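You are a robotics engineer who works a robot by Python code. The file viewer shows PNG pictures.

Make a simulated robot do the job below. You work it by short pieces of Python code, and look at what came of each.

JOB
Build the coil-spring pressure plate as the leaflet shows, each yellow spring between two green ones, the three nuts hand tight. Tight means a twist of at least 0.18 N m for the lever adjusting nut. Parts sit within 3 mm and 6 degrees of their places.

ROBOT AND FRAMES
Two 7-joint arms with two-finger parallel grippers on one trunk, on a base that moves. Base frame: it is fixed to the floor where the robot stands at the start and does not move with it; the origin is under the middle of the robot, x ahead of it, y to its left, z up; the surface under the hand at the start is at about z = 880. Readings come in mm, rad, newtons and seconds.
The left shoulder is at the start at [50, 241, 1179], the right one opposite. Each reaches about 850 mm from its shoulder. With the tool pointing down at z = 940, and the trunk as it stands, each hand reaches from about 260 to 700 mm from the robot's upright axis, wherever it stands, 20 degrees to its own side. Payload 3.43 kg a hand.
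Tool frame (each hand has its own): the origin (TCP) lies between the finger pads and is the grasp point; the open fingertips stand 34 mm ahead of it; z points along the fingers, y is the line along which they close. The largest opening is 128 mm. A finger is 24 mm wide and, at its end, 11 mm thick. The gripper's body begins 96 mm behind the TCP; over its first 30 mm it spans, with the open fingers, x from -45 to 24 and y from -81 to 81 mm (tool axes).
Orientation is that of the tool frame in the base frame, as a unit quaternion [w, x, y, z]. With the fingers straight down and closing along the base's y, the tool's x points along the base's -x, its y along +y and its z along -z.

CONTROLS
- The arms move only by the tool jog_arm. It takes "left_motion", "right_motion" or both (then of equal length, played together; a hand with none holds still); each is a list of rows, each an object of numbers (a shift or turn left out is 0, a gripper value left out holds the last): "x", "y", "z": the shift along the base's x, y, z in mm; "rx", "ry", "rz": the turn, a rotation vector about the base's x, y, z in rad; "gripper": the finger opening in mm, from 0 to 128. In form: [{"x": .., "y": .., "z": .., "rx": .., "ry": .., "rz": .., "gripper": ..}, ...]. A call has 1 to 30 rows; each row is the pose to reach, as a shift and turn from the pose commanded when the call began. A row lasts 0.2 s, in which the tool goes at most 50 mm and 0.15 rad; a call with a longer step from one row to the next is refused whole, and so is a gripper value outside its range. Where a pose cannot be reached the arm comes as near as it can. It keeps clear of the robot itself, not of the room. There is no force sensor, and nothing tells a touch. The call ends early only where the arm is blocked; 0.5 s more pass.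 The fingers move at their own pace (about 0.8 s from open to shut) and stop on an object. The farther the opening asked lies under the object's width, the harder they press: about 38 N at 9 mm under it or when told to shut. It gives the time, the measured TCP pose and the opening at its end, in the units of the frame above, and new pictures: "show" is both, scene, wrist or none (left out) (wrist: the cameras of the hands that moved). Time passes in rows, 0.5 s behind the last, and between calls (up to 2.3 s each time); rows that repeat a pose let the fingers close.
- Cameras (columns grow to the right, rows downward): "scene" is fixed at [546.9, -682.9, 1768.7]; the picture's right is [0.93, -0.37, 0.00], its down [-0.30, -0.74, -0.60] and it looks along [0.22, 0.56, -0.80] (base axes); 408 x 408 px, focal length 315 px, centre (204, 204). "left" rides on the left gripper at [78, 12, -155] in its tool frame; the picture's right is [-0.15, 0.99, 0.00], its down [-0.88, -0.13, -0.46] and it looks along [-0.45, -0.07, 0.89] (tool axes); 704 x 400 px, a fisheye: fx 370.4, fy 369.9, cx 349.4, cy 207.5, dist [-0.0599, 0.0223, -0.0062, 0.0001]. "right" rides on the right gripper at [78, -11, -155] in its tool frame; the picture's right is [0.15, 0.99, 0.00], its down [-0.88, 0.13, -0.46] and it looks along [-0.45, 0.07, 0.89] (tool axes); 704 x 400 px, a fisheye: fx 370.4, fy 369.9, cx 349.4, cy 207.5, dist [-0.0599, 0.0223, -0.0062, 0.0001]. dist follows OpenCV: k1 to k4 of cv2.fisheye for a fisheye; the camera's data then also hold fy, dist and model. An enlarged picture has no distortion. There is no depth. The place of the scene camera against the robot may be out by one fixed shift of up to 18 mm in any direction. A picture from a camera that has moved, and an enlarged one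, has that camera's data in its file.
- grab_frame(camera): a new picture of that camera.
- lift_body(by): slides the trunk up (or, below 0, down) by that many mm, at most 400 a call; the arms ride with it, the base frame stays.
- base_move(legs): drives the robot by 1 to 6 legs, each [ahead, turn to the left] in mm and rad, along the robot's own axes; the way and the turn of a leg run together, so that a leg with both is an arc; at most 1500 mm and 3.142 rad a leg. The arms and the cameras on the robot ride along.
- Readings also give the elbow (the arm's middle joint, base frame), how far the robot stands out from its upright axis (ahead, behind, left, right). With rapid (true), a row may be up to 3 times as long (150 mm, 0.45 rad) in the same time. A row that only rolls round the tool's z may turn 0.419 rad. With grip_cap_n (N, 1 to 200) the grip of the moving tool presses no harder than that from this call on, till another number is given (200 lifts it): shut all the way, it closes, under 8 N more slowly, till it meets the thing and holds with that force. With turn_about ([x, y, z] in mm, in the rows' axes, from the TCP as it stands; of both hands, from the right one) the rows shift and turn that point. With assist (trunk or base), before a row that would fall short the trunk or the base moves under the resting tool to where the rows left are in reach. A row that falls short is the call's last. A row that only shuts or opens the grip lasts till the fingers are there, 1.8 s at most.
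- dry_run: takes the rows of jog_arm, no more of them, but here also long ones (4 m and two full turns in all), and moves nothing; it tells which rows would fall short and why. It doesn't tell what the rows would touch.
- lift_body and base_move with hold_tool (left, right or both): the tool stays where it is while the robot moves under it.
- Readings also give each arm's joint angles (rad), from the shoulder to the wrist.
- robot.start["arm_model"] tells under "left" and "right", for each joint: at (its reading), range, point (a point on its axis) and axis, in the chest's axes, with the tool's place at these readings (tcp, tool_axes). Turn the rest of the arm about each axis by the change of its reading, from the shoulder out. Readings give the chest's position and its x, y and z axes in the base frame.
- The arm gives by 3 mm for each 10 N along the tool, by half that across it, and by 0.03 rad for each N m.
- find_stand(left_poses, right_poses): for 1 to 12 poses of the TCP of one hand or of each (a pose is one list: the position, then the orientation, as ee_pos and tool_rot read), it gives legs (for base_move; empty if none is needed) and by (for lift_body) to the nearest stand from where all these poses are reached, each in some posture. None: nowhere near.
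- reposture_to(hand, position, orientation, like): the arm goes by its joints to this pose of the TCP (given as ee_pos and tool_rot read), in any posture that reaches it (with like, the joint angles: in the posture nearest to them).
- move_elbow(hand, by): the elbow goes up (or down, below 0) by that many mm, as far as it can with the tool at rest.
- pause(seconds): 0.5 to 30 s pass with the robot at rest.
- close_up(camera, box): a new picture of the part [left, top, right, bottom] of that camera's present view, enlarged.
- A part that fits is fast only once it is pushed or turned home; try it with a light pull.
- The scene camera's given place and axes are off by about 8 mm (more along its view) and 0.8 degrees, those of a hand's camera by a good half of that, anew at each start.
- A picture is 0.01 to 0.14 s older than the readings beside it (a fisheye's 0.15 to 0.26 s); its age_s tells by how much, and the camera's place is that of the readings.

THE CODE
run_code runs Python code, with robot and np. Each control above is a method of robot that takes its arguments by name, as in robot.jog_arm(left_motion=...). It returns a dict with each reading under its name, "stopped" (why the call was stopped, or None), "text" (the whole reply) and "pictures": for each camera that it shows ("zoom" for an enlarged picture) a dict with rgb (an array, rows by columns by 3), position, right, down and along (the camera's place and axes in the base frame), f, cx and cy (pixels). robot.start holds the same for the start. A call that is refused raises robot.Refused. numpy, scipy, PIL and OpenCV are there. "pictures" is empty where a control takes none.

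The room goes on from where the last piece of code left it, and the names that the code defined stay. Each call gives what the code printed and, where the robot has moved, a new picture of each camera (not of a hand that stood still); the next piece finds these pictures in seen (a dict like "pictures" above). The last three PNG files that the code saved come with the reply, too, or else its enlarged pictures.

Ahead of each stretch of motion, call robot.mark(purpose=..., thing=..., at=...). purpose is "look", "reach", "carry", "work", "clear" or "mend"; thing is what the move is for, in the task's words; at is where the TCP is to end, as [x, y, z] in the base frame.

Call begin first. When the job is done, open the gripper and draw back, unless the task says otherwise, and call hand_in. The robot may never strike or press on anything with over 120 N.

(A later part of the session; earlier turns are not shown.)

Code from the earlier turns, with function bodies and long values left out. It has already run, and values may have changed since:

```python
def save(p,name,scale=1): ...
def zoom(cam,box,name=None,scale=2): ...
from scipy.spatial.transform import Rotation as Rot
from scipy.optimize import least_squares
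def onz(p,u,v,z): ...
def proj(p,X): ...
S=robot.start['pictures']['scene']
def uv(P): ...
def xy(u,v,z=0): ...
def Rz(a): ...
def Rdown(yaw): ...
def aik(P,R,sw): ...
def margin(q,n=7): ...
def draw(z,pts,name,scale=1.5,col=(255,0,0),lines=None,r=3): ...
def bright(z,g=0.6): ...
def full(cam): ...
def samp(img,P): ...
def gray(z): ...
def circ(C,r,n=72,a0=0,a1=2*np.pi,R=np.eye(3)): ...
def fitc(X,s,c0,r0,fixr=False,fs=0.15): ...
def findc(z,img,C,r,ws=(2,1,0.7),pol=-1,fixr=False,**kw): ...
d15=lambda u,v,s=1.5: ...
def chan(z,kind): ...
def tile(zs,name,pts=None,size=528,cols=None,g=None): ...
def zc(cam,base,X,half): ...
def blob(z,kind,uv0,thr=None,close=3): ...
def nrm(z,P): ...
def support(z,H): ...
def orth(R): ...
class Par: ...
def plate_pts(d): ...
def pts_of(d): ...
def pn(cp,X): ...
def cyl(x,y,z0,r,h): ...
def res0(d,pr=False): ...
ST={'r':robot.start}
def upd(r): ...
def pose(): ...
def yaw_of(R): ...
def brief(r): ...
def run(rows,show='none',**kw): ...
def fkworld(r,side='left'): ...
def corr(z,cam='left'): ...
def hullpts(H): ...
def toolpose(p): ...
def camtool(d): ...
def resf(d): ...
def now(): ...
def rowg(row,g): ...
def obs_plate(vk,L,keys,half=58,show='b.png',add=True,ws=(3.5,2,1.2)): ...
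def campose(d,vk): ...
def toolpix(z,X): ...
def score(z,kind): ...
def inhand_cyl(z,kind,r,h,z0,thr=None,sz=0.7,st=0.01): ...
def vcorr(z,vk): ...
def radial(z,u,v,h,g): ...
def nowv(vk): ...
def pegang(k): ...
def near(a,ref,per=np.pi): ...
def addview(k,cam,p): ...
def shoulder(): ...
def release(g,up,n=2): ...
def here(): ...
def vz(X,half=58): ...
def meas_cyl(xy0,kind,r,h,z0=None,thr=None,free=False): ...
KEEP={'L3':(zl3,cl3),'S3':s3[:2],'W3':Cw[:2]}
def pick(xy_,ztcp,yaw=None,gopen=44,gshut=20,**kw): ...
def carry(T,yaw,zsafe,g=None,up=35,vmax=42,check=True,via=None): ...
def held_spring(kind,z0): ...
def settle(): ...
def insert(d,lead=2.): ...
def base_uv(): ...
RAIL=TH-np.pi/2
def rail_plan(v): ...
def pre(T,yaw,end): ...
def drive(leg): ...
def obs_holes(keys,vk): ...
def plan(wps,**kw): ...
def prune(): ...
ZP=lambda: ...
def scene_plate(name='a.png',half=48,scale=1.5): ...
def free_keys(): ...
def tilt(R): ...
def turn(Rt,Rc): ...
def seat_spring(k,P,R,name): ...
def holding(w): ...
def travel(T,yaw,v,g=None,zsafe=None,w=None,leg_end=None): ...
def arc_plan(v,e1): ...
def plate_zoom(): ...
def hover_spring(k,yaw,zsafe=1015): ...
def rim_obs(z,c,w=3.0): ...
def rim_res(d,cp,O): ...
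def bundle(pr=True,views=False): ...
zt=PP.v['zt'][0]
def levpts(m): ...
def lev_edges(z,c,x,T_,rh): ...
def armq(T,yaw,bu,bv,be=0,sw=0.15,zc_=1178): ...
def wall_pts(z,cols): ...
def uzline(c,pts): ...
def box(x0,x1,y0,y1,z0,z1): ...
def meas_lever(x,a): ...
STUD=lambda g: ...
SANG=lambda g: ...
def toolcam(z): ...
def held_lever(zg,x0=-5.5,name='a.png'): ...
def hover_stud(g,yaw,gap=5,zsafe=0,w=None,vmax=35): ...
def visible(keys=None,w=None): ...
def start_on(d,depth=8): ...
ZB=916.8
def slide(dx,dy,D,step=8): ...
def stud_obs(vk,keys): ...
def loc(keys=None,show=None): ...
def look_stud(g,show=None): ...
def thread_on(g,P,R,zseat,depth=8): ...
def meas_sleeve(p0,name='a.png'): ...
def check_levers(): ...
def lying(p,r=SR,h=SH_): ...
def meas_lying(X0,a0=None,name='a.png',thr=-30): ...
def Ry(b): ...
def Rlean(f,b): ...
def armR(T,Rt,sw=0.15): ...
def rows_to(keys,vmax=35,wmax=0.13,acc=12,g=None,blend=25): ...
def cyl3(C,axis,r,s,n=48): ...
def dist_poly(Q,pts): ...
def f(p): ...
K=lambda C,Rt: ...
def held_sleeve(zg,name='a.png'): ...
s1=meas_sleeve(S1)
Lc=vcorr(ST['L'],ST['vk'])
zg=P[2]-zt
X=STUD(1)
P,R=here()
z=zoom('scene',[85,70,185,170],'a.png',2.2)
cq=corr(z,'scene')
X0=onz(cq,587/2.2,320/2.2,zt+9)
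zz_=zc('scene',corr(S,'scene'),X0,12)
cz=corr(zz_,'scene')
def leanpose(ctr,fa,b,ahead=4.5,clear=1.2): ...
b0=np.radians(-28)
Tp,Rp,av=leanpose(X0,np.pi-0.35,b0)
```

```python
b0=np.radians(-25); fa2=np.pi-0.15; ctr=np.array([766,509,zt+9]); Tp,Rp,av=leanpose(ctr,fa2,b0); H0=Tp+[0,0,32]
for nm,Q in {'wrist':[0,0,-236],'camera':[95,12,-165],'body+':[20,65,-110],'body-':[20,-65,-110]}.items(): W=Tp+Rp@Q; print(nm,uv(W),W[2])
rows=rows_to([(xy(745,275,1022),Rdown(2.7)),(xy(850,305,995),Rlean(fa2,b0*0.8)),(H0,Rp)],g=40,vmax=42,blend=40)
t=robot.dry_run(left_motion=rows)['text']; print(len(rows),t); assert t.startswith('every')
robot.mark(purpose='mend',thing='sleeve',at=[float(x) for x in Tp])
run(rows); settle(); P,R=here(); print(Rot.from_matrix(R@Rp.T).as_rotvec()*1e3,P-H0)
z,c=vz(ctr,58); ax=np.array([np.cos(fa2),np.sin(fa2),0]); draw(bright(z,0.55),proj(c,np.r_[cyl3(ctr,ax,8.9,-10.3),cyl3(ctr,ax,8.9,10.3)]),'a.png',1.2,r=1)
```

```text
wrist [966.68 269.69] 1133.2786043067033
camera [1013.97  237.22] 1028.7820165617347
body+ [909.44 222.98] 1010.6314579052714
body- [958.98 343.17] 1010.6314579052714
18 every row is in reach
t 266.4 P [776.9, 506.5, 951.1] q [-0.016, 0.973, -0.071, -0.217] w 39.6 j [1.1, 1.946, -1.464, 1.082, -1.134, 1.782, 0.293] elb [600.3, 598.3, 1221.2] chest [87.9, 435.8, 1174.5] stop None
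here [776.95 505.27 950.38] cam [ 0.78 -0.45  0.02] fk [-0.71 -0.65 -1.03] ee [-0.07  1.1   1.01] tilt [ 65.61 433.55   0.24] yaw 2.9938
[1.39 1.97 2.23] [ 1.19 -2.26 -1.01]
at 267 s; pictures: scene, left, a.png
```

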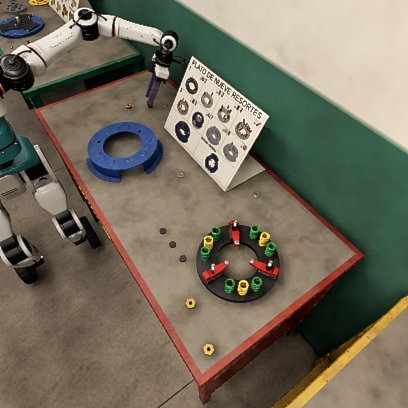

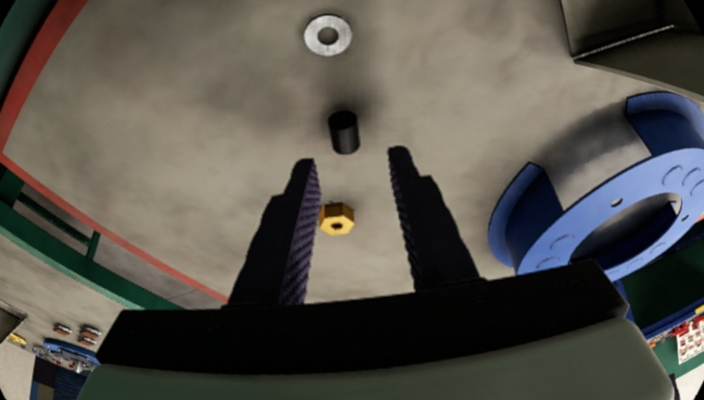

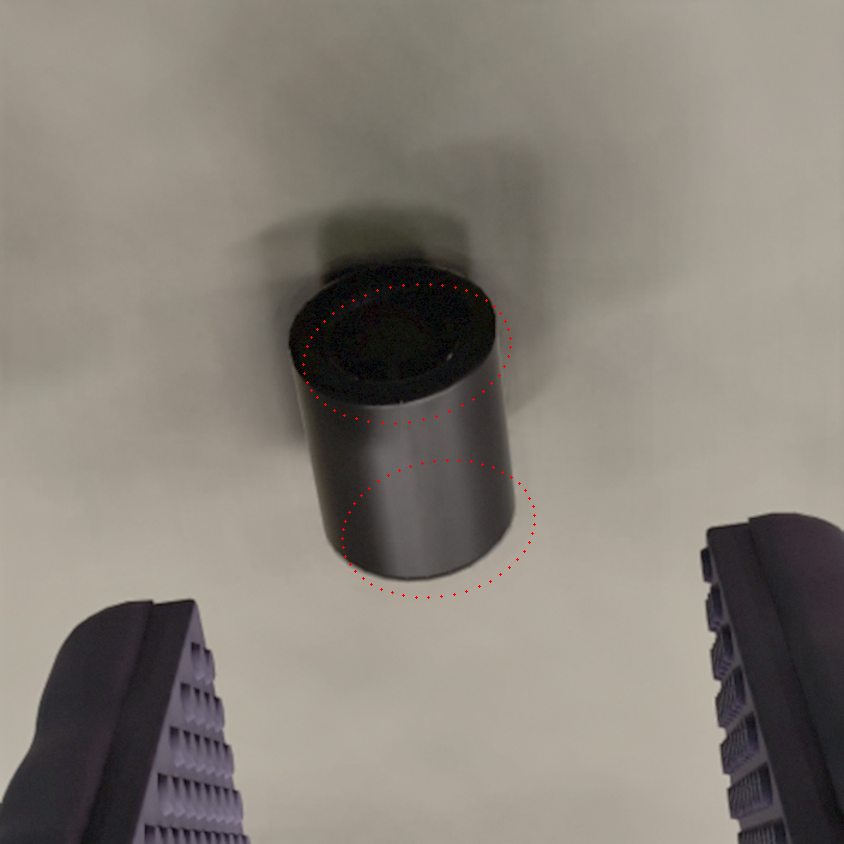

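```python
def fit_sleeve(c,near_,far_,p0,zfix=None):
    def f(p):
        ax=np.array([np.cos(p[3]),np.sin(p[3]),0]); return np.r_[dist_poly(proj(c,cyl3(p[:3],ax,8.9,-10.3,180)),near_),dist_poly(proj(c,cyl3(p[:3],ax,8.9,10.3,180)),far_),(p[2]-zt-9)/0.8]
    o=least_squares(f,p0,x_scale=[1,1,1,0.01],jac=lambda p:np.array([(f(p+h)-f(p-h))/(2*h.sum()) for h in np.diag([.05,.05,.05,.003])]).T,loss='soft_l1'); print(o.x,o.fun); return o.x
D=lambda L:[d15(u,v,1.2) for u,v in L]
q=fit_sleeve(c,D([(290,343),(496,322),(390,405),(400,264),(322,389),(470,373)]),D([(410,579),(323,522),(514,500),(350,565),(480,556)]),[*ctr,fa2])
zcv=zoom('left',[480,80,704,304]); KEEP['cov3']=(zcv,vcorr(zcv,ST['vk'])); save(bright(zcv,0.6),'b.png',1.3)
ctr=q[:3]; Tp,Rp,av=leanpose(ctr,q[3],b0); d=Tp-P; w=np.array([0,0,q[3]-yaw_of(R)]); print(d,w)
rows=plan([([d[0],d[1],d[2]*0.45],w,None),(d,None,None)],vmax=14,acc=7); rows+=[rowg(rows[-1],12.5)]
run(rows); settle(); P,R=here()
z=zoom('left',[297,110,413,226]); ct=toolcam(z); ax_t=R.T@av; cen=R.T@(ctr-P); print(cen,ax_t); cen[1]=0; ax_t[1]=0
draw(bright(z,0.5),proj(ct,np.r_[cyl3(cen,ax_t,8.9,-10.3),cyl3(cen,ax_t,8.9,10.3)]),'a.png',1.2,r=1)
```

```text
[767.44 510.11 890.19   2.96] [ 0.72  0.65 -2.59 -0.81  0.21 -0.18  0.08  1.18  0.35 -0.52  1.6  -1.65]
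[  0.19   3.04 -32.31] [ 0.    0.   -0.04]
t 268.7 P [777.0, 507.8, 920.6] q [-0.02, 0.972, -0.088, -0.216] w 16.9 j [1.103, 1.923, -1.567, 1.077, -1.107, 1.696, 0.237] elb [602.2, 597.7, 1213.6] chest [87.8, 435.9, 1174.5] stop None
here [777.16 508.97 919.98] cam [0.86 1.03 0.94] fk [-0.98  0.08 -1.45] ee [ 0.12 -1.11  0.51] tilt [ 77.83 431.76  -0.05] yaw 2.9627
[ 3.81  0.6  31.12] [-0.91 -0.    0.42]
at 269 s; pictures: scene, left, b.png, a.png
```

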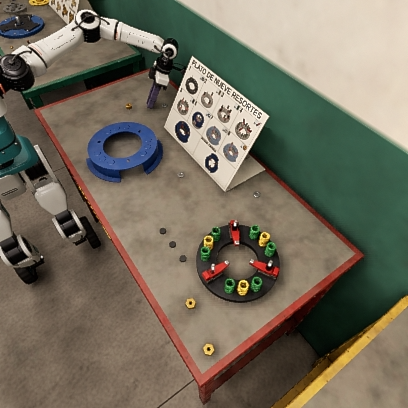

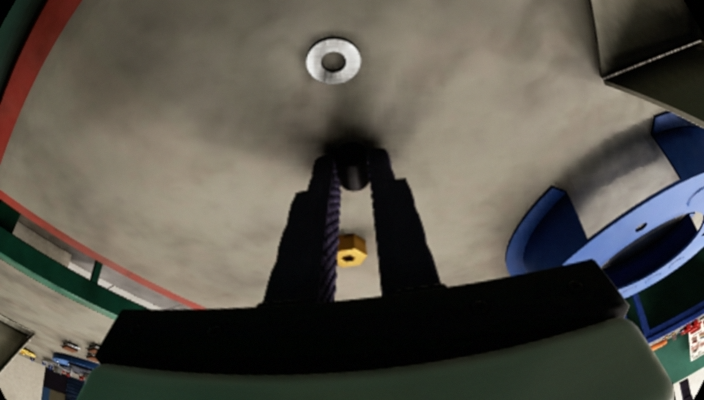

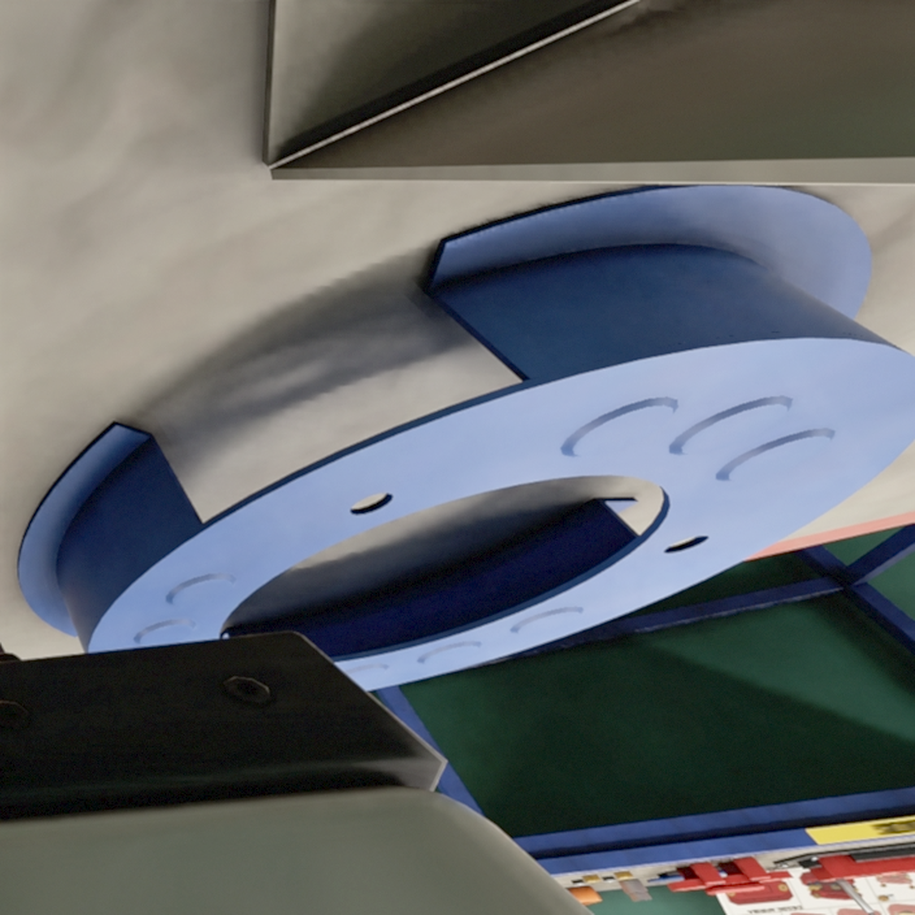

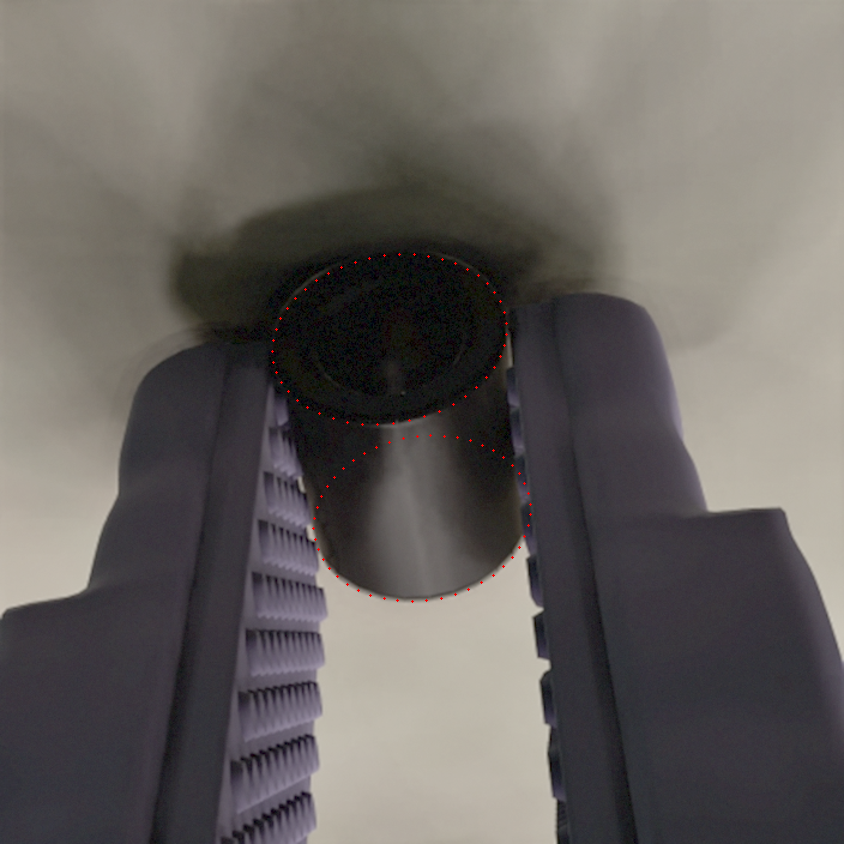

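```python
run([dict(z=2.),dict(z=5.),dict(z=8.)]); r=settle(); brief(r); P,R=here()
z=zoom('left',[297,110,413,226]); ct=toolcam(z)
draw(bright(z,0.5),proj(ct,np.r_[cyl3(cen,ax_t,8.9,-10.3),cyl3(cen,ax_t,8.9,10.3)]),'a.png',1,r=1)
X=STUD(1); b1=np.arctan2(-ax_t[0],ax_t[2]); print(np.degrees(b1))
def armB(T,Rt,bu,bv,sw):
    A=Rz(RAIL); o=aik(A.T@(np.array(T)-xy(bu,bv,1176)),A.T@Rt,sw)
    return None if o is None else (max(o[0],key=lambda q:margin(q,6)+(0.3 if 0.3<q[0]<2.2 else 0)),np.r_[uv(A@o[1]+xy(bu,bv,1176)),o[1][2]+1176])
for bv in (60,150):
  for f_ in (1.9,2.2,2.5):
    Rs_=Rlean(f_,b1)
    for zc_ in (990,955): print(bv,f_,zc_,armB(np.r_[X[:2],zc_]-Rs_@cen,Rs_,187,bv,0.15))
```

```text
t 270.2 P [778.1, 509.3, 927.4] q [-0.02, 0.972, -0.088, -0.216] w 16.9 j [1.096, 1.929, -1.539, 1.073, -1.115, 1.717, 0.239] elb [604.2, 593.8, 1216.7] chest [87.7, 435.9, 1174.5] stop None
t 270.7 P [778.1, 509.2, 927.2] q [-0.02, 0.972, -0.088, -0.216] w 16.9 j [1.096, 1.929, -1.539, 1.073, -1.115, 1.717, 0.239] elb [604.2, 593.8, 1216.7] chest [87.8, 435.9, 1174.5] stop None
here [778.36 509.45 926.9 ] cam [ 0.91 -0.18  0.02] fk [-0.84  0.37 -0.32] ee [-0.08 -0.2   0.29] tilt [ 78.74 431.59   0.06] yaw 2.9617
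64.86314206062877
60 1.9 990 (array([ 1.28,  1.6 , -1.56,  2.15, -2.87,  0.65,  1.38]), array([ 738.69,    0.5 , 1173.41]))
60 1.9 955 (array([-0.31,  1.52, -0.06,  2.11, -3.02,  0.63,  1.45]), array([ 737.72,   -3.79, 1153.53]))
60 2.2 990 (array([ 1.64,  1.4 , -1.92,  2.21, -2.93,  1.16,  1.65]), array([ 730.31,  -62.27, 1173.75]))
60 2.2 955 (array([ 1.32,  1.38, -1.71,  2.17, -3.04,  1.14,  1.7 ]), array([ 728.49,  -66.34, 1153.69]))
60 2.5 990 (array([ 1.59,  1.14, -1.86,  2.13, -2.83,  1.58,  1.84]), array([ 701.47, -137.71, 1173.25]))
60 2.5 955 (array([ 1.46,  1.12, -1.83,  2.09, -2.91,  1.56,  1.88]), array([ 698.69, -141.09, 1153.43]))
150 1.9 990 (array([ 1.56,  1.33, -1.8 ,  1.84, -2.77,  0.6 ,  1.33]), array([ 724.96,    8.33, 1170.36]))
150 1.9 955 (array([ 1.33,  1.31, -1.64,  1.8 , -2.9 ,  0.58,  1.42]), array([ 722.8 ,    4.65, 1151.1 ]))
150 2.2 990 (array([ 1.57,  1.17, -1.81,  1.87, -2.84,  1.05,  1.6 ]), array([ 705.42,  -40.08, 1170.8 ]))
150 2.2 955 (array([ 1.43,  1.15, -1.75,  1.84, -2.94,  1.04,  1.65]), array([ 702.7 ,  -43.35, 1151.49]))
150 2.5 990 (array([ 1.56,  0.94, -1.8 ,  1.76, -2.78,  1.42,  1.76]), array([ 667.59,  -97.86, 1169.4 ]))
150 2.5 955 (array([ 1.46,  0.93, -1.78,  1.73, -2.84,  1.4 ,  1.8 ]), array([ 664.15, -100.4 , 1150.23]))
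at 271 s; pictures: scene, left, a.png
```

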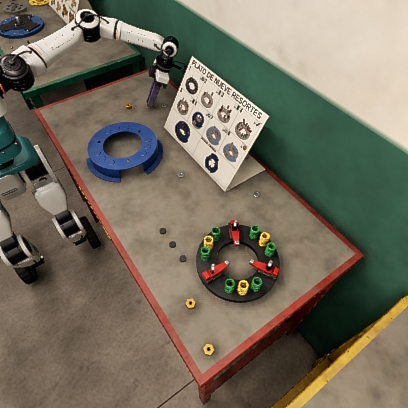

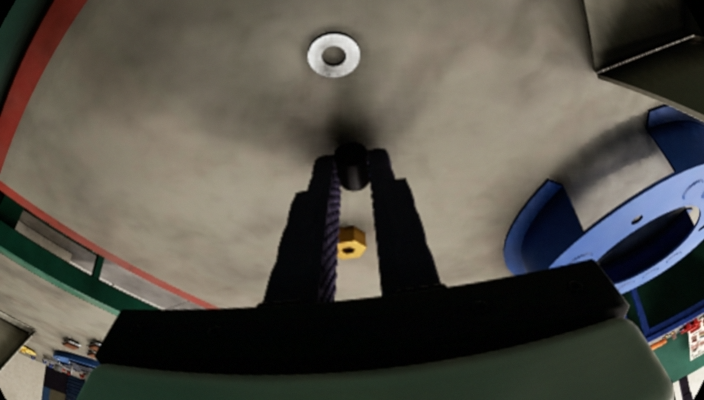

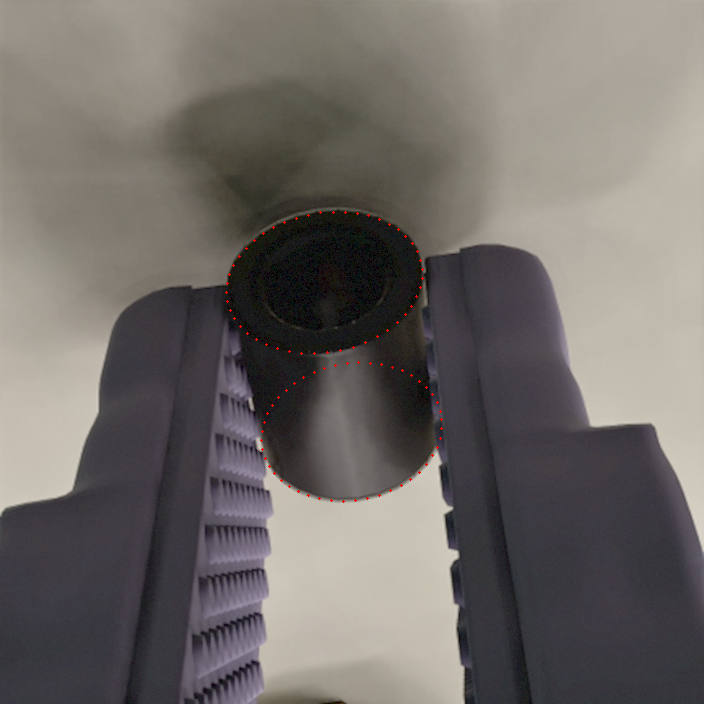

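```python
for bv in (0,-80,-160):
  for f_ in (0.9,1.1,1.3):
    Rs_=Rlean(f_,b1)
    for zc_ in (990,955): print(bv,f_,zc_,armB(np.r_[X[:2],zc_]-Rs_@cen,Rs_,187,bv,0.15))
```

```text
0 0.9 990 (array([-0.51,  1.54,  0.29,  1.39, -0.37,  1.06, -1.58]), array([ 738.23,  -65.06, 1163.68]))
0 0.9 955 (array([ 0.01,  1.49, -0.26,  1.36, -0.39,  1.05, -1.64]), array([ 736.65,  -69.58, 1144.76]))
0 1.1 990 (array([ 1.66,  1.72, -1.88,  1.64, -0.43,  0.77, -1.44]), array([ 737.64,  -23.97, 1167.6 ]))
0 1.1 955 (array([ 2.06,  1.72, -2.34,  1.6 , -0.43,  0.76, -1.51]), array([ 736.87,  -28.27, 1148.56]))
0 1.3 990 (array([ 1.58,  1.82, -1.82,  1.85, -0.58,  0.48, -1.22]), array([ 733.66,    6.26, 1170.55]))
0 1.3 955 (array([ 1.83,  1.81, -2.13,  1.82, -0.56,  0.46, -1.32]), array([ 733.46,    2.  , 1151.27]))
-80 0.9 990 (array([ 1.62,  1.84, -1.85,  1.62, -0.41,  1.07, -1.6 ]), array([ 732.38,  -67.53, 1167.36]))
-80 0.9 955 (array([ 1.85,  1.83, -2.12,  1.58, -0.43,  1.06, -1.65]), array([ 732.11,  -71.91, 1148.32]))
-80 1.1 990 (array([ 1.58,  1.97, -1.82,  1.83, -0.45,  0.82, -1.48]), array([ 721.37,  -27.44, 1170.24]))
-80 1.1 955 (array([ 1.73,  1.96, -2.03,  1.79, -0.47,  0.8 , -1.54]), array([ 721.81,  -31.68, 1151.  ]))
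-80 1.3 990 (array([ 1.56,  2.08, -1.82,  2.03, -0.57,  0.56, -1.3 ]), array([ 708.37,    4.14, 1172.41]))
-80 1.3 955 (array([ 1.68,  2.07, -2.01,  1.99, -0.58,  0.54, -1.39]), array([ 709.4 ,   -0.04, 1152.83]))
-160 0.9 990 (array([ 1.58,  2.08, -1.82,  1.77, -0.44,  1.15, -1.64]), array([ 708.43,  -76.09, 1169.54]))
-160 0.9 955 (array([ 1.7 ,  2.07, -1.99,  1.74, -0.48,  1.13, -1.69]), array([ 709.3 ,  -80.28, 1150.36]))
-160 1.1 990 (array([ 1.57,  2.22, -1.82,  1.95, -0.47,  0.93, -1.54]), array([ 686.36,  -37.27, 1171.7 ]))
-160 1.1 955 (array([ 1.66,  2.21, -1.97,  1.92, -0.51,  0.91, -1.6 ]), array([ 687.93,  -41.25, 1152.26]))
-160 1.3 990 (array([ 1.56,  2.35, -1.84,  2.13, -0.54,  0.7 , -1.42]), array([ 661.68,   -5.11, 1173.28]))
-160 1.3 955 (array([ 1.64,  2.34, -1.98,  2.09, -0.58,  0.68, -1.48]), array([ 663.88,   -8.89, 1153.45]))
at 271 s; pictures: none, as the robot has not moved
```

```python
Rs_=Rlean(1.1,b1); K=lambda C,Rt:(np.array(C)-Rt@cen,Rt)
leg,end=rail_plan(-50); T0,y0=pre(np.r_[X[:2],1015],1.1,end)
keys=[(P+[0,0,35],R),K(xy(790,290,1000),Rlean(2.8,-0.1)),K(xy(700,120,1015),Rlean(2.0,0.45)),K(T0,Rlean(y0,b1))]
rows=rows_to(keys,vmax=38,wmax=0.13,blend=40); t=robot.dry_run(left_motion=rows)['text']; print(len(rows),t); assert t.startswith('every')
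robot.mark(purpose='mend',thing='sleeve',at=[float(x) for x in K([X[0],X[1],955],Rs_)[0]])
run(rows); holding(16.9); drive(leg); holding(16.9); settle(); P,R=here()
rows=rows_to([K([X[0],X[1],X[2]+7+10.5],Rs_)],vmax=18,acc=9); t=robot.dry_run(left_motion=rows)['text']; assert t.startswith('every'),t
run(rows); settle(); now(); HOLD=cen+10.5*ax_t; P,R=look_stud(1,show='c.png')
def show_lean():
    axw=R@ax_t; Cw_=P+R@cen; print('axis',np.array2string(axw,precision=4))
    z=zoom('left',[297,130,413,246]); ct=toolcam(z); c=vcorr(z,ST['vk'])
    pts=np.r_[proj(ct,np.r_[cyl3(cen,ax_t,8.9,-10.3),cyl3(cen,ax_t,8.9,10.3)]),proj(c,circ([X[0],X[1],ZB+12],5,40)),proj(c,circ([X[0],X[1],X[2]-3],5,24)),proj(c,circ(X,3.5,16))]
    draw(bright(z,0.5),pts,'a.png',1.2,r=1,col=(0,255,0))
    zs_=zc('scene',corr(S,'scene'),X+[0,0,5],20); cs_=corr(zs_,'scene')
    draw(bright(zs_,0.6),np.r_[proj(cs_,circ(X,3.5,24)),proj(cs_,np.r_[cyl3(Cw_,axw,8.9,-10.3),cyl3(Cw_,axw,8.9,10.3)])],'b.png',1.5,r=1,col=(0,255,0))
show_lean()
```

```text
24 every row is in reach
t 276.0 P [631.3, 135.6, 1025.5] q [-0.455, -0.443, 0.717, -0.286] w 16.9 j [1.957, 1.948, -1.97, 1.796, -0.703, 0.904, -1.215] elb [596.2, 601.7, 1129.8] chest [88.5, 436.1, 1174.0] stop None
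t 278.8 P [736.3, -299.4, 1025.2] q [-0.456, -0.442, 0.718, -0.284] w 16.9 j [1.953, 1.946, -1.967, 1.796, -0.705, 0.906, -1.21] elb [706.4, 163.4, 1129.5] chest [195.0, 2.6, 1172.7] stop None
base [189.99 -44.02  -0.  ] None
here [ 736.8  -300.31 1025.31] cam [1.54 0.13 0.37] fk [-0.72 -0.69  0.27] ee [-0.82  0.56 -0.64] tilt [-1011.43   505.38    -1.87] yaw 1.1048
t 281.1 P [736.5, -309.9, 996.4] q [-0.455, -0.443, 0.719, -0.284] w 16.9 j [1.96, 1.915, -2.075, 1.768, -0.649, 0.84, -1.312] elb [711.4, 154.8, 1128.8] chest [195.1, 1.6, 1173.4] stop None
here [ 736.82 -309.16  996.12] cam [ 1.2   0.7  -0.63] fk [-1.06 -0.02  0.18] ee [-0.14 -0.68  0.45] tilt [-1012.2    503.9     -2.26] yaw 1.1057
s2 [-0.42  0.15  0.  ] 3.45 0.03  | 
loc pts 1 res [ 0.01 -0.56] rim 15 0.06 n [-0.93 -0.35  0.92  0.06 -0.53 -0.7 ] sd [0.32 0.37 0.25] P [ 737.09 -308.77  996.39] tilt [-1011.77   504.12    -2.52]
to stud top [-1.91 -0.2  -6.9 ] in tool axes [-5.79  1.65  3.87] yaw 1.105
axis [ 0.0047 -0.0005 -1.    ]
at 282 s; pictures: scene, right, left, c.png, a.png, b.png
```

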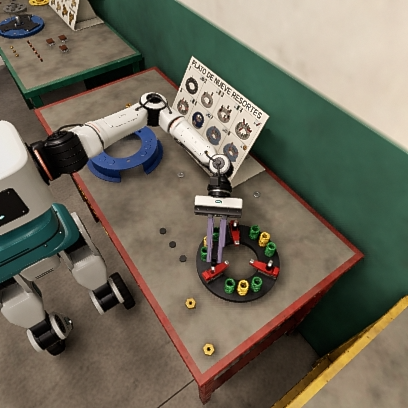

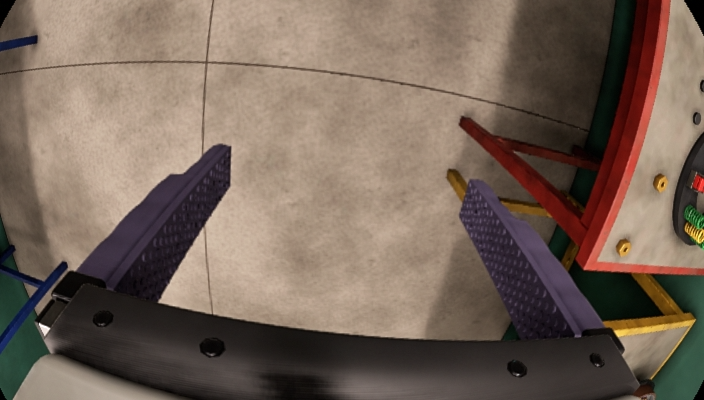

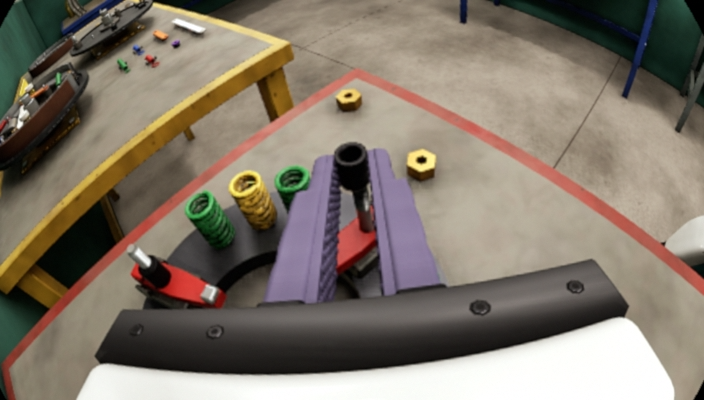

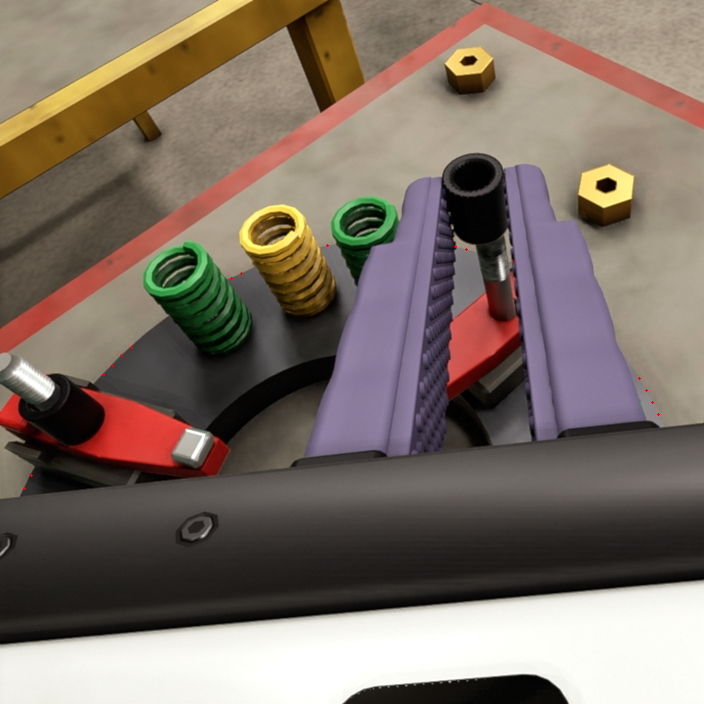

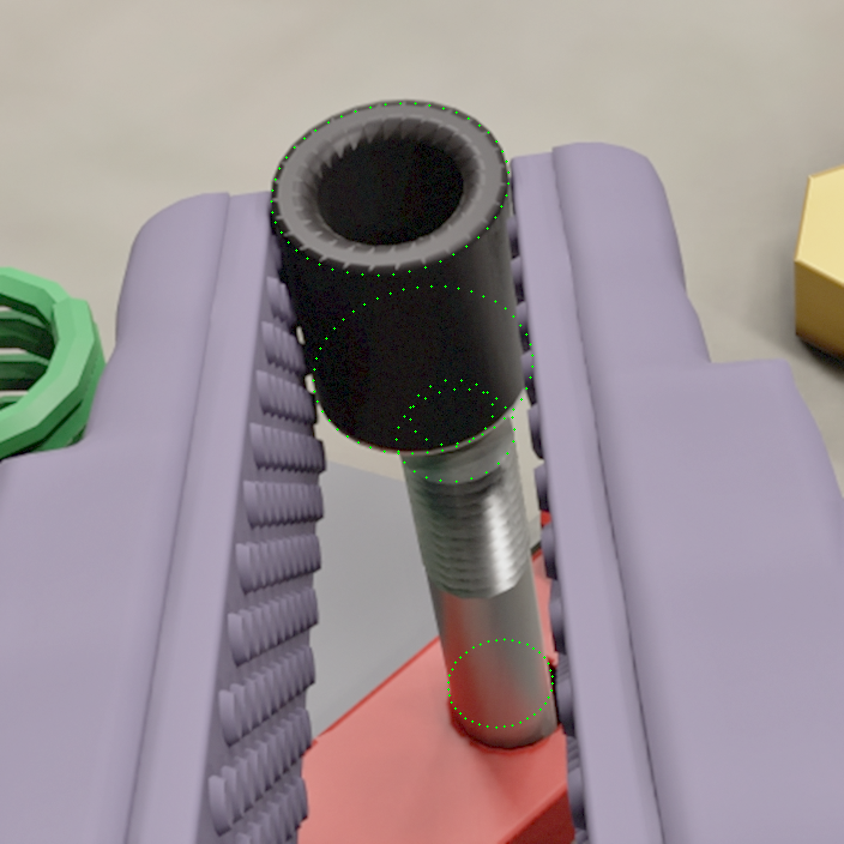

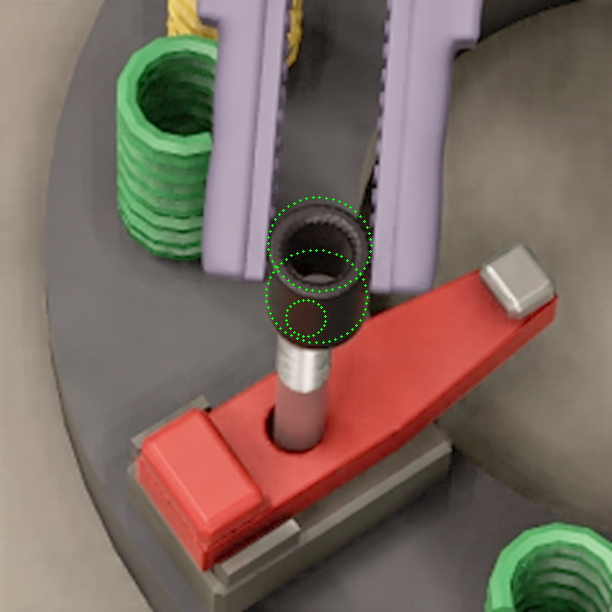

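```python
SPOT=xy(592,-195,zt+8.95); fy=0.6; bl=b1-np.pi/2
cq=corr(S,'scene'); print('discs',[uv(onz(cq,u,v,zt+6)) for u,v in [(163,231),(173,244),(183,258)]])
Rl=Rlean(fy,bl); print('lay',armB(SPOT-Rl@cen,Rl,189,105,0.15))
b2=np.radians(50); R2=Rlean(fy,b2); av=np.array([np.cos(fy),np.sin(fy),0])
tip=np.r_[SPOT[:2],zt+1.2+11.5*np.sin(b2)]-7.5*av; T2=tip-34*R2[:,2]; print('regrip',armB(T2,R2,189,105,0.15)); cen2=R2.T@(SPOT-T2); print(cen2)
for nm,Q in {'wrist':[0,0,-236],'box':[-50,0,-100],'body+':[-20,65,-100],'body-':[-20,-65,-100]}.items(): W=T2+R2@Q; print(nm,uv(W),W[2])
for f_ in (-0.3,-0.1,0.1):
    R3=Rlean(f_,b2-np.pi/2)
    for zc_ in (992,955): print(f_,zc_,armB(np.r_[X[:2],zc_]-R3@cen2,R3,189,105,0.15))
```

```text
discs [array([ 582.72, -279.57]), array([ 584.08, -338.55]), array([ 583.55, -397.19])]
lay (array([ 1.81,  1.27, -1.99,  2.26, -1.74,  1.81, -0.24]), array([ 721.3 ,  -52.01, 1193.53]))
regrip (array([ 1.72,  1.97, -2.01,  1.81, -0.79,  1.22, -1.65]), array([ 722.39,  157.68, 1151.81]))
[-5.63 -0.   28.94]
wrist [ 778.62 -124.97] 1066.0775575080236
box [ 711.17 -150.28] 940.3562204347054
body+ [670.28 -96.2 ] 963.3375537282748
body- [ 715.96 -217.91] 963.3375537282748
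-0.3 992 (array([ 1.76,  0.83, -1.8 ,  1.54, -2.13,  1.6 , -1.4 ]), array([ 646.4 , -164.89, 1213.48]))
-0.3 955 (array([ 1.67,  0.83, -1.79,  1.54, -2.19,  1.56, -1.36]), array([ 646.46, -167.24, 1194.42]))
-0.1 992 (array([ 1.73,  0.72, -1.77,  1.38, -2.1 ,  1.71, -1.29]), array([ 620.13, -188.37, 1210.57]))
-0.1 955 (array([ 1.65,  0.72, -1.77,  1.38, -2.15,  1.66, -1.25]), array([ 620.08, -190.37, 1191.57]))
0.1 992 (array([ 1.7 ,  0.61, -1.75,  1.18, -2.08,  1.79, -1.2 ]), array([ 590.5 , -209.32, 1206.69]))
0.1 955 (array([ 1.63,  0.61, -1.75,  1.18, -2.11,  1.74, -1.17]), array([ 590.36, -210.91, 1187.75]))
at 282 s; pictures: none, as the robot has not moved
```

```python
robot.mark(purpose='mend',thing='sleeve',at=[float(x) for x in SPOT-Rl@cen])
run(plan([([0,0,22],None,None)],vmax=15,acc=9)); leg,end=rail_plan(105); drive(leg); holding(16.9); P,R=here()
keys=[K(xy(603,-260,995),Rlean(0.85,0.35)),K(SPOT+[0,0,40],Rl),K(SPOT+[0,0,6],Rl)]
rows=rows_to(keys,vmax=32,wmax=0.13,acc=10,blend=25); t=robot.dry_run(left_motion=rows)['text']; print(len(rows),t); assert t.startswith('every')
run(rows); holding(16.9); settle(); P,R=here(); print('centre',P+R@cen-SPOT,'axis',R@ax_t)
D_=(P+R@cen)[2]-(zt+8.95-1.3)
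run([dict(z=-D_*0.5),dict(z=-D_*0.85),dict(z=-D_),dict(z=-D_,gripper=29.)]); settle(); P,R=here(); Cw_=P+R@cen; print(Cw_)
z=zoom('left',[297,110,413,226]); ct=toolcam(z)
draw(bright(z,0.5),proj(ct,np.r_[cyl3(cen,ax_t,8.9,-10.3),cyl3(cen,ax_t,8.9,10.3)]),'a.png',1,r=1)
```

```text
t 282.5 P [735.5, -307.3, 1017.8] q [-0.455, -0.443, 0.719, -0.284] w 16.9 j [1.937, 1.923, -1.991, 1.789, -0.681, 0.869, -1.239] elb [711.9, 161.1, 1135.1] chest [195.1, 1.6, 1173.4] stop None
t 284.2 P [702.3, -153.0, 1017.0] q [-0.458, -0.444, 0.716, -0.283] w 16.9 j [1.943, 1.918, -1.998, 1.775, -0.667, 0.881, -1.25] elb [677.2, 309.9, 1132.3] chest [158.6, 149.9, 1174.3] stop None
base [189.79 107.71   0.01] None
here [ 702.78 -154.02 1017.77] cam [ 0.8  -0.17 -0.11] fk [-0.4  -0.8   0.71] ee [-0.4   0.97 -0.6 ] tilt [-1015.97   506.94    -0.22] yaw 1.1077
17 every row is in reach
t 288.5 P [612.1, -55.0, 926.3] q [0.207, -0.292, 0.931, 0.066] w 16.9 j [1.588, 1.269, -1.712, 2.238, -1.749, 1.895, -0.251] elb [713.4, 123.2, 1172.9] chest [158.6, 150.0, 1174.1] stop None
here [612.42 -54.86 926.91] cam [ 0.67  0.9  -0.11] fk [-0.26 -0.58  0.83] ee [-0.41 -0.31 -0.72] tilt [ 252.41 -361.54   -0.38] yaw 0.6056
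centre [-0.95 -1.14  5.68] axis [0.82 0.57 0.  ]
t 290.3 P [612.2, -53.5, 919.3] q [0.207, -0.287, 0.933, 0.065] w 29.2 j [1.571, 1.267, -1.721, 2.238, -1.77, 1.878, -0.255] elb [713.8, 125.8, 1168.0] chest [158.5, 150.1, 1174.1] stop None
here [612.65 -54.27 920.19] cam [1.34 0.59 0.64] fk [-0.8  -1.19  0.15] ee [-0.54  0.6  -0.79] tilt [ 250.41 -361.57   -0.76] yaw 0.598
[620.7  -48.66 890.41]
at 291 s; pictures: scene, right, left, a.png
```

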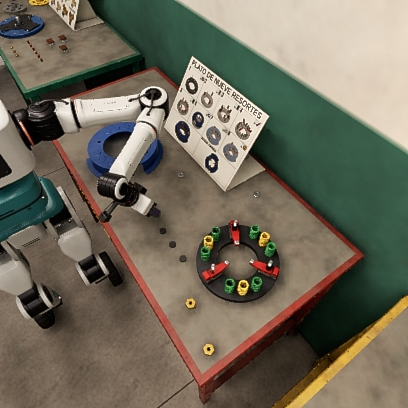

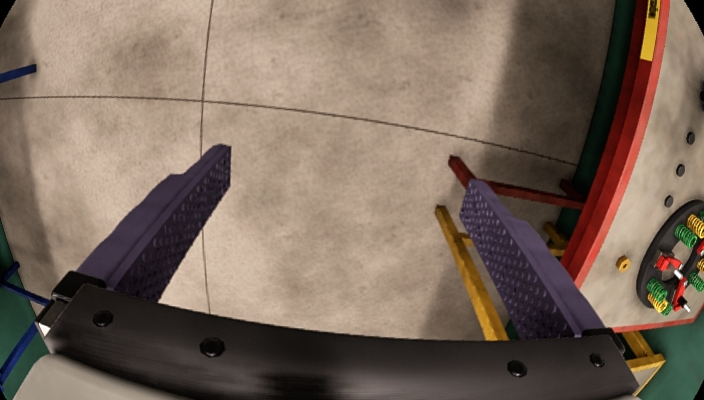

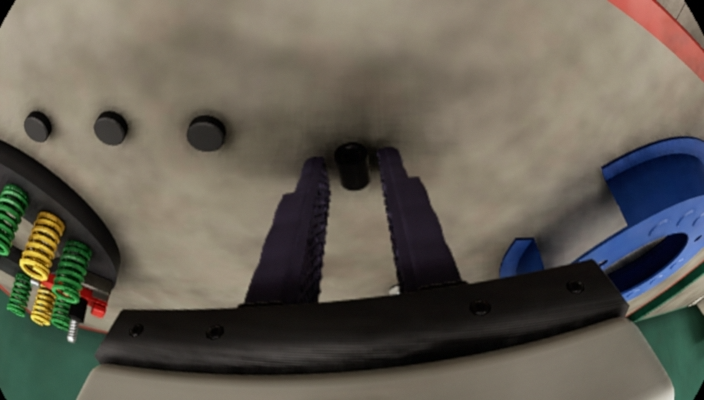

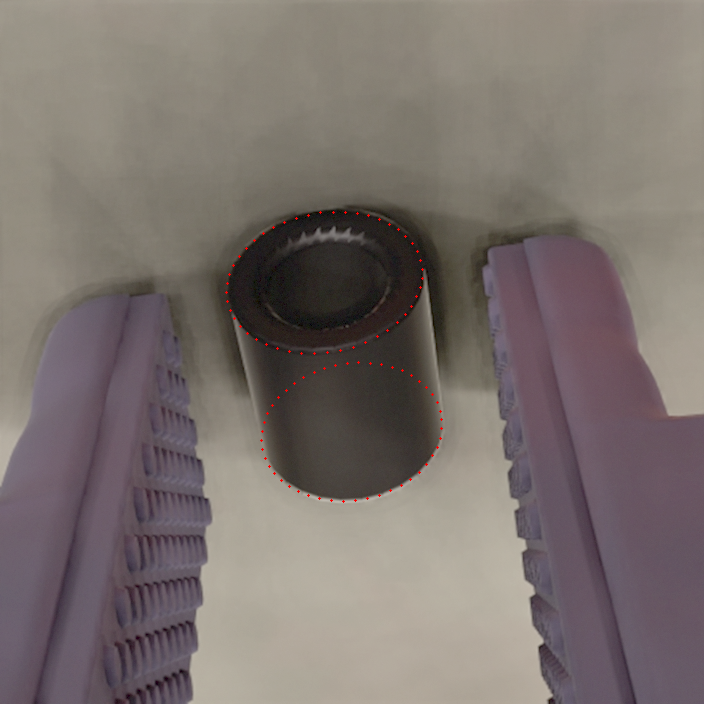

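```python
fy=yaw_of(R); av=np.array([np.cos(fy),np.sin(fy),0]); ctr=Cw_.copy(); zb_=ctr[2]-8.95
def tipkey(b,al,h):
    Rt=Rlean(fy,b); return (np.r_[ctr[:2],zb_+h+11.5*np.sin(abs(b))]+al*av-34*Rt[:,2],Rt)
keys=[tipkey(bl*0.7,2,13),tipkey(0.25,-2,16),tipkey(b2,-7.5,8)]
rows=rows_to(keys,vmax=30,wmax=0.125,acc=10,blend=10); t=robot.dry_run(left_motion=rows)['text']; print(len(rows),t); assert t.startswith('every')
run(rows); settle(); P,R=here()
z,c=vz(ctr,58); draw(bright(z,0.55),proj(c,np.r_[cyl3(ctr,av,8.9,-10.3),cyl3(ctr,av,8.9,10.3)]),'a.png',1.2,r=1)
```

```text
14 every row is in reach
t 294.0 P [635.6, -38.4, 918.8] q [-0.405, -0.269, 0.865, -0.124] w 29.2 j [1.74, 1.96, -2.002, 1.82, -0.789, 1.229, -1.609] elb [664.6, 327.1, 1145.6] chest [158.2, 151.9, 1172.1] stop None
here [636.14 -38.34 919.68] cam [ 0.94 -0.1   0.47] fk [-0.61  0.36  0.24] ee [-0.33 -0.26 -0.71] tilt [-491.77  721.77    1.29] yaw 0.6013
at 295 s; pictures: scene, left, a.png
```

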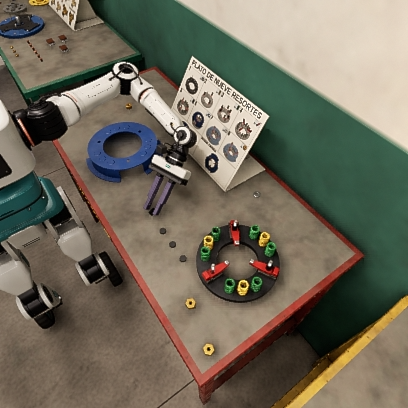

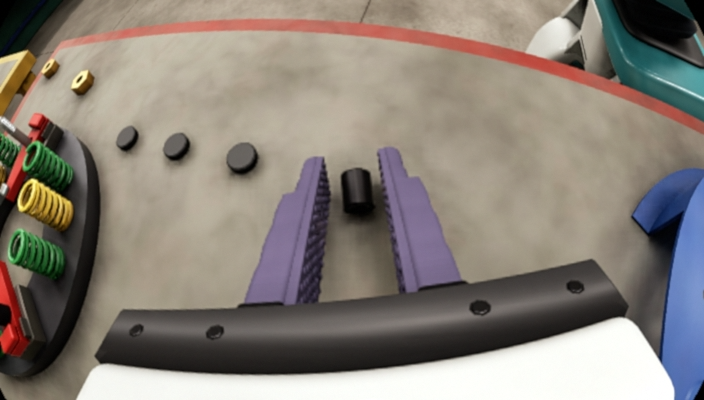

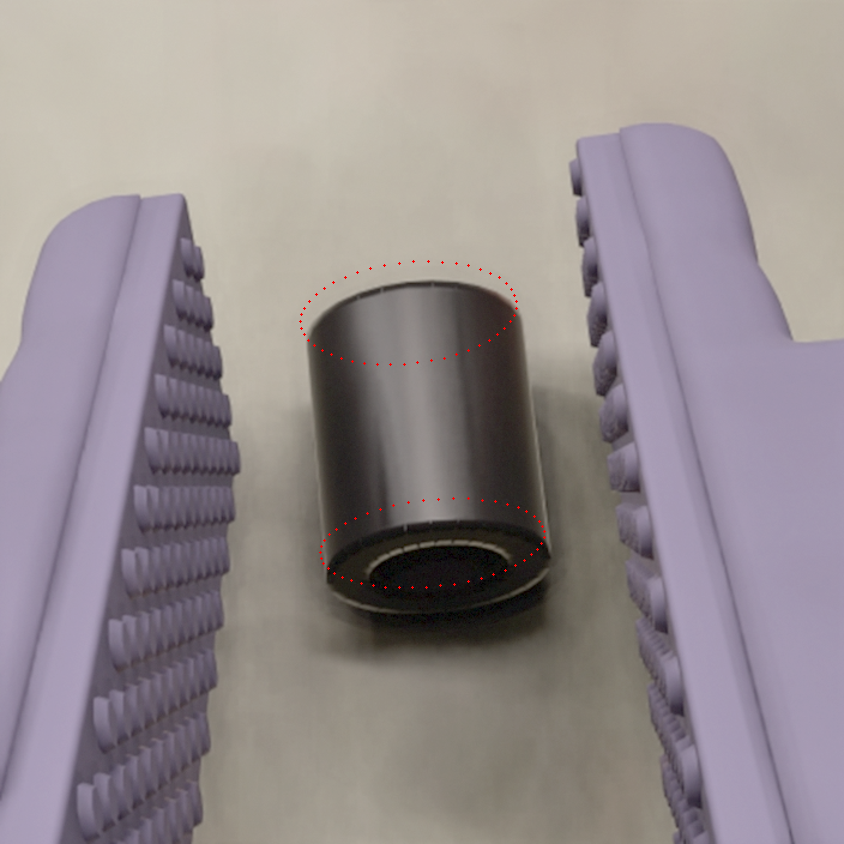

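```python
def fit_sleeve(c,near_,far_,p0,zc0):
    def f(p):
        ax=np.array([np.cos(p[3]),np.sin(p[3]),0]); return np.r_[dist_poly(proj(c,cyl3(p[:3],ax,8.9,-10.3,180)),near_),dist_poly(proj(c,cyl3(p[:3],ax,8.9,10.3,180)),far_),(p[2]-zc0)/0.5]
    o=least_squares(f,p0,x_scale=[1,1,1,0.01],jac=lambda p:np.array([(f(p+h)-f(p-h))/(2*h.sum()) for h in np.diag([.05,.05,.05,.003])]).T,loss='soft_l1'); print(o.x,o.fun); return o.x
q=fit_sleeve(c,D([(415,282),(308,342),(521,316),(350,297),(485,289)]),D([(327,580),(550,560),(440,521),(425,612),(365,537),(510,530)]),[*ctr,fy],ctr[2])
ctr=q[:3]; zb_=ctr[2]-8.95; T2,_=tipkey(b2,-7.5,0.8); d=T2-P; print(d)
run([dict(x=d[0],y=d[1],z=d[2]*0.4),dict(x=d[0],y=d[1],z=d[2]*0.8),dict(x=d[0],y=d[1],z=d[2]),dict(x=d[0],y=d[1],z=d[2],gripper=12.5)]); P,R=here()
cen=R.T@(ctr-P); ax_t=-(R.T@av); print(cen,ax_t); cen[1]=0; ax_t[1]=0
run([dict(z=2.),dict(z=5.),dict(z=8.)]); r=settle(); P,R=here()
z=zoom('left',[297,130,413,246]); ct=toolcam(z)
draw(bright(z,0.5),proj(ct,np.r_[cyl3(cen,ax_t,8.9,-10.3),cyl3(cen,ax_t,8.9,10.3)]),'a.png',1.2,r=1)
```

```text
[622.12 -47.32 890.53   0.59] [-0.52  0.32  1.34 -0.6   0.07  0.84 -0.64 -0.83 -3.05 -0.59  2.68  0.23]
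[ 1.3   1.46 -6.63]
t 295.7 P [635.9, -38.2, 912.6] q [-0.406, -0.27, 0.864, -0.124] w 17.0 j [1.737, 1.957, -2.021, 1.812, -0.785, 1.216, -1.63] elb [665.2, 329.6, 1146.7] chest [158.3, 151.9, 1172.0] stop None
here [636.7  -37.21 913.11] cam [1.72 0.59 0.32] fk [-0.93  0.5   0.03] ee [-0.79 -1.09 -0.35] tilt [-490.83  722.3     1.52] yaw 0.6006
[-5.92 -0.18 28.1 ] [0.64 0.   0.77]
t 296.8 P [638.2, -37.8, 919.9] q [-0.405, -0.269, 0.865, -0.124] w 16.7 j [1.733, 1.96, -1.993, 1.815, -0.787, 1.236, -1.611] elb [666.6, 327.9, 1147.4] chest [158.3, 151.9, 1172.1] stop None
here [638.19 -37.32 920.27] cam [ 1.48 -0.22  0.01] fk [-1.41  0.81  0.31] ee [-0.08 -0.59 -0.31] tilt [-492.17  722.24    1.65] yaw 0.6022
at 297 s; pictures: scene, left, a.png
```

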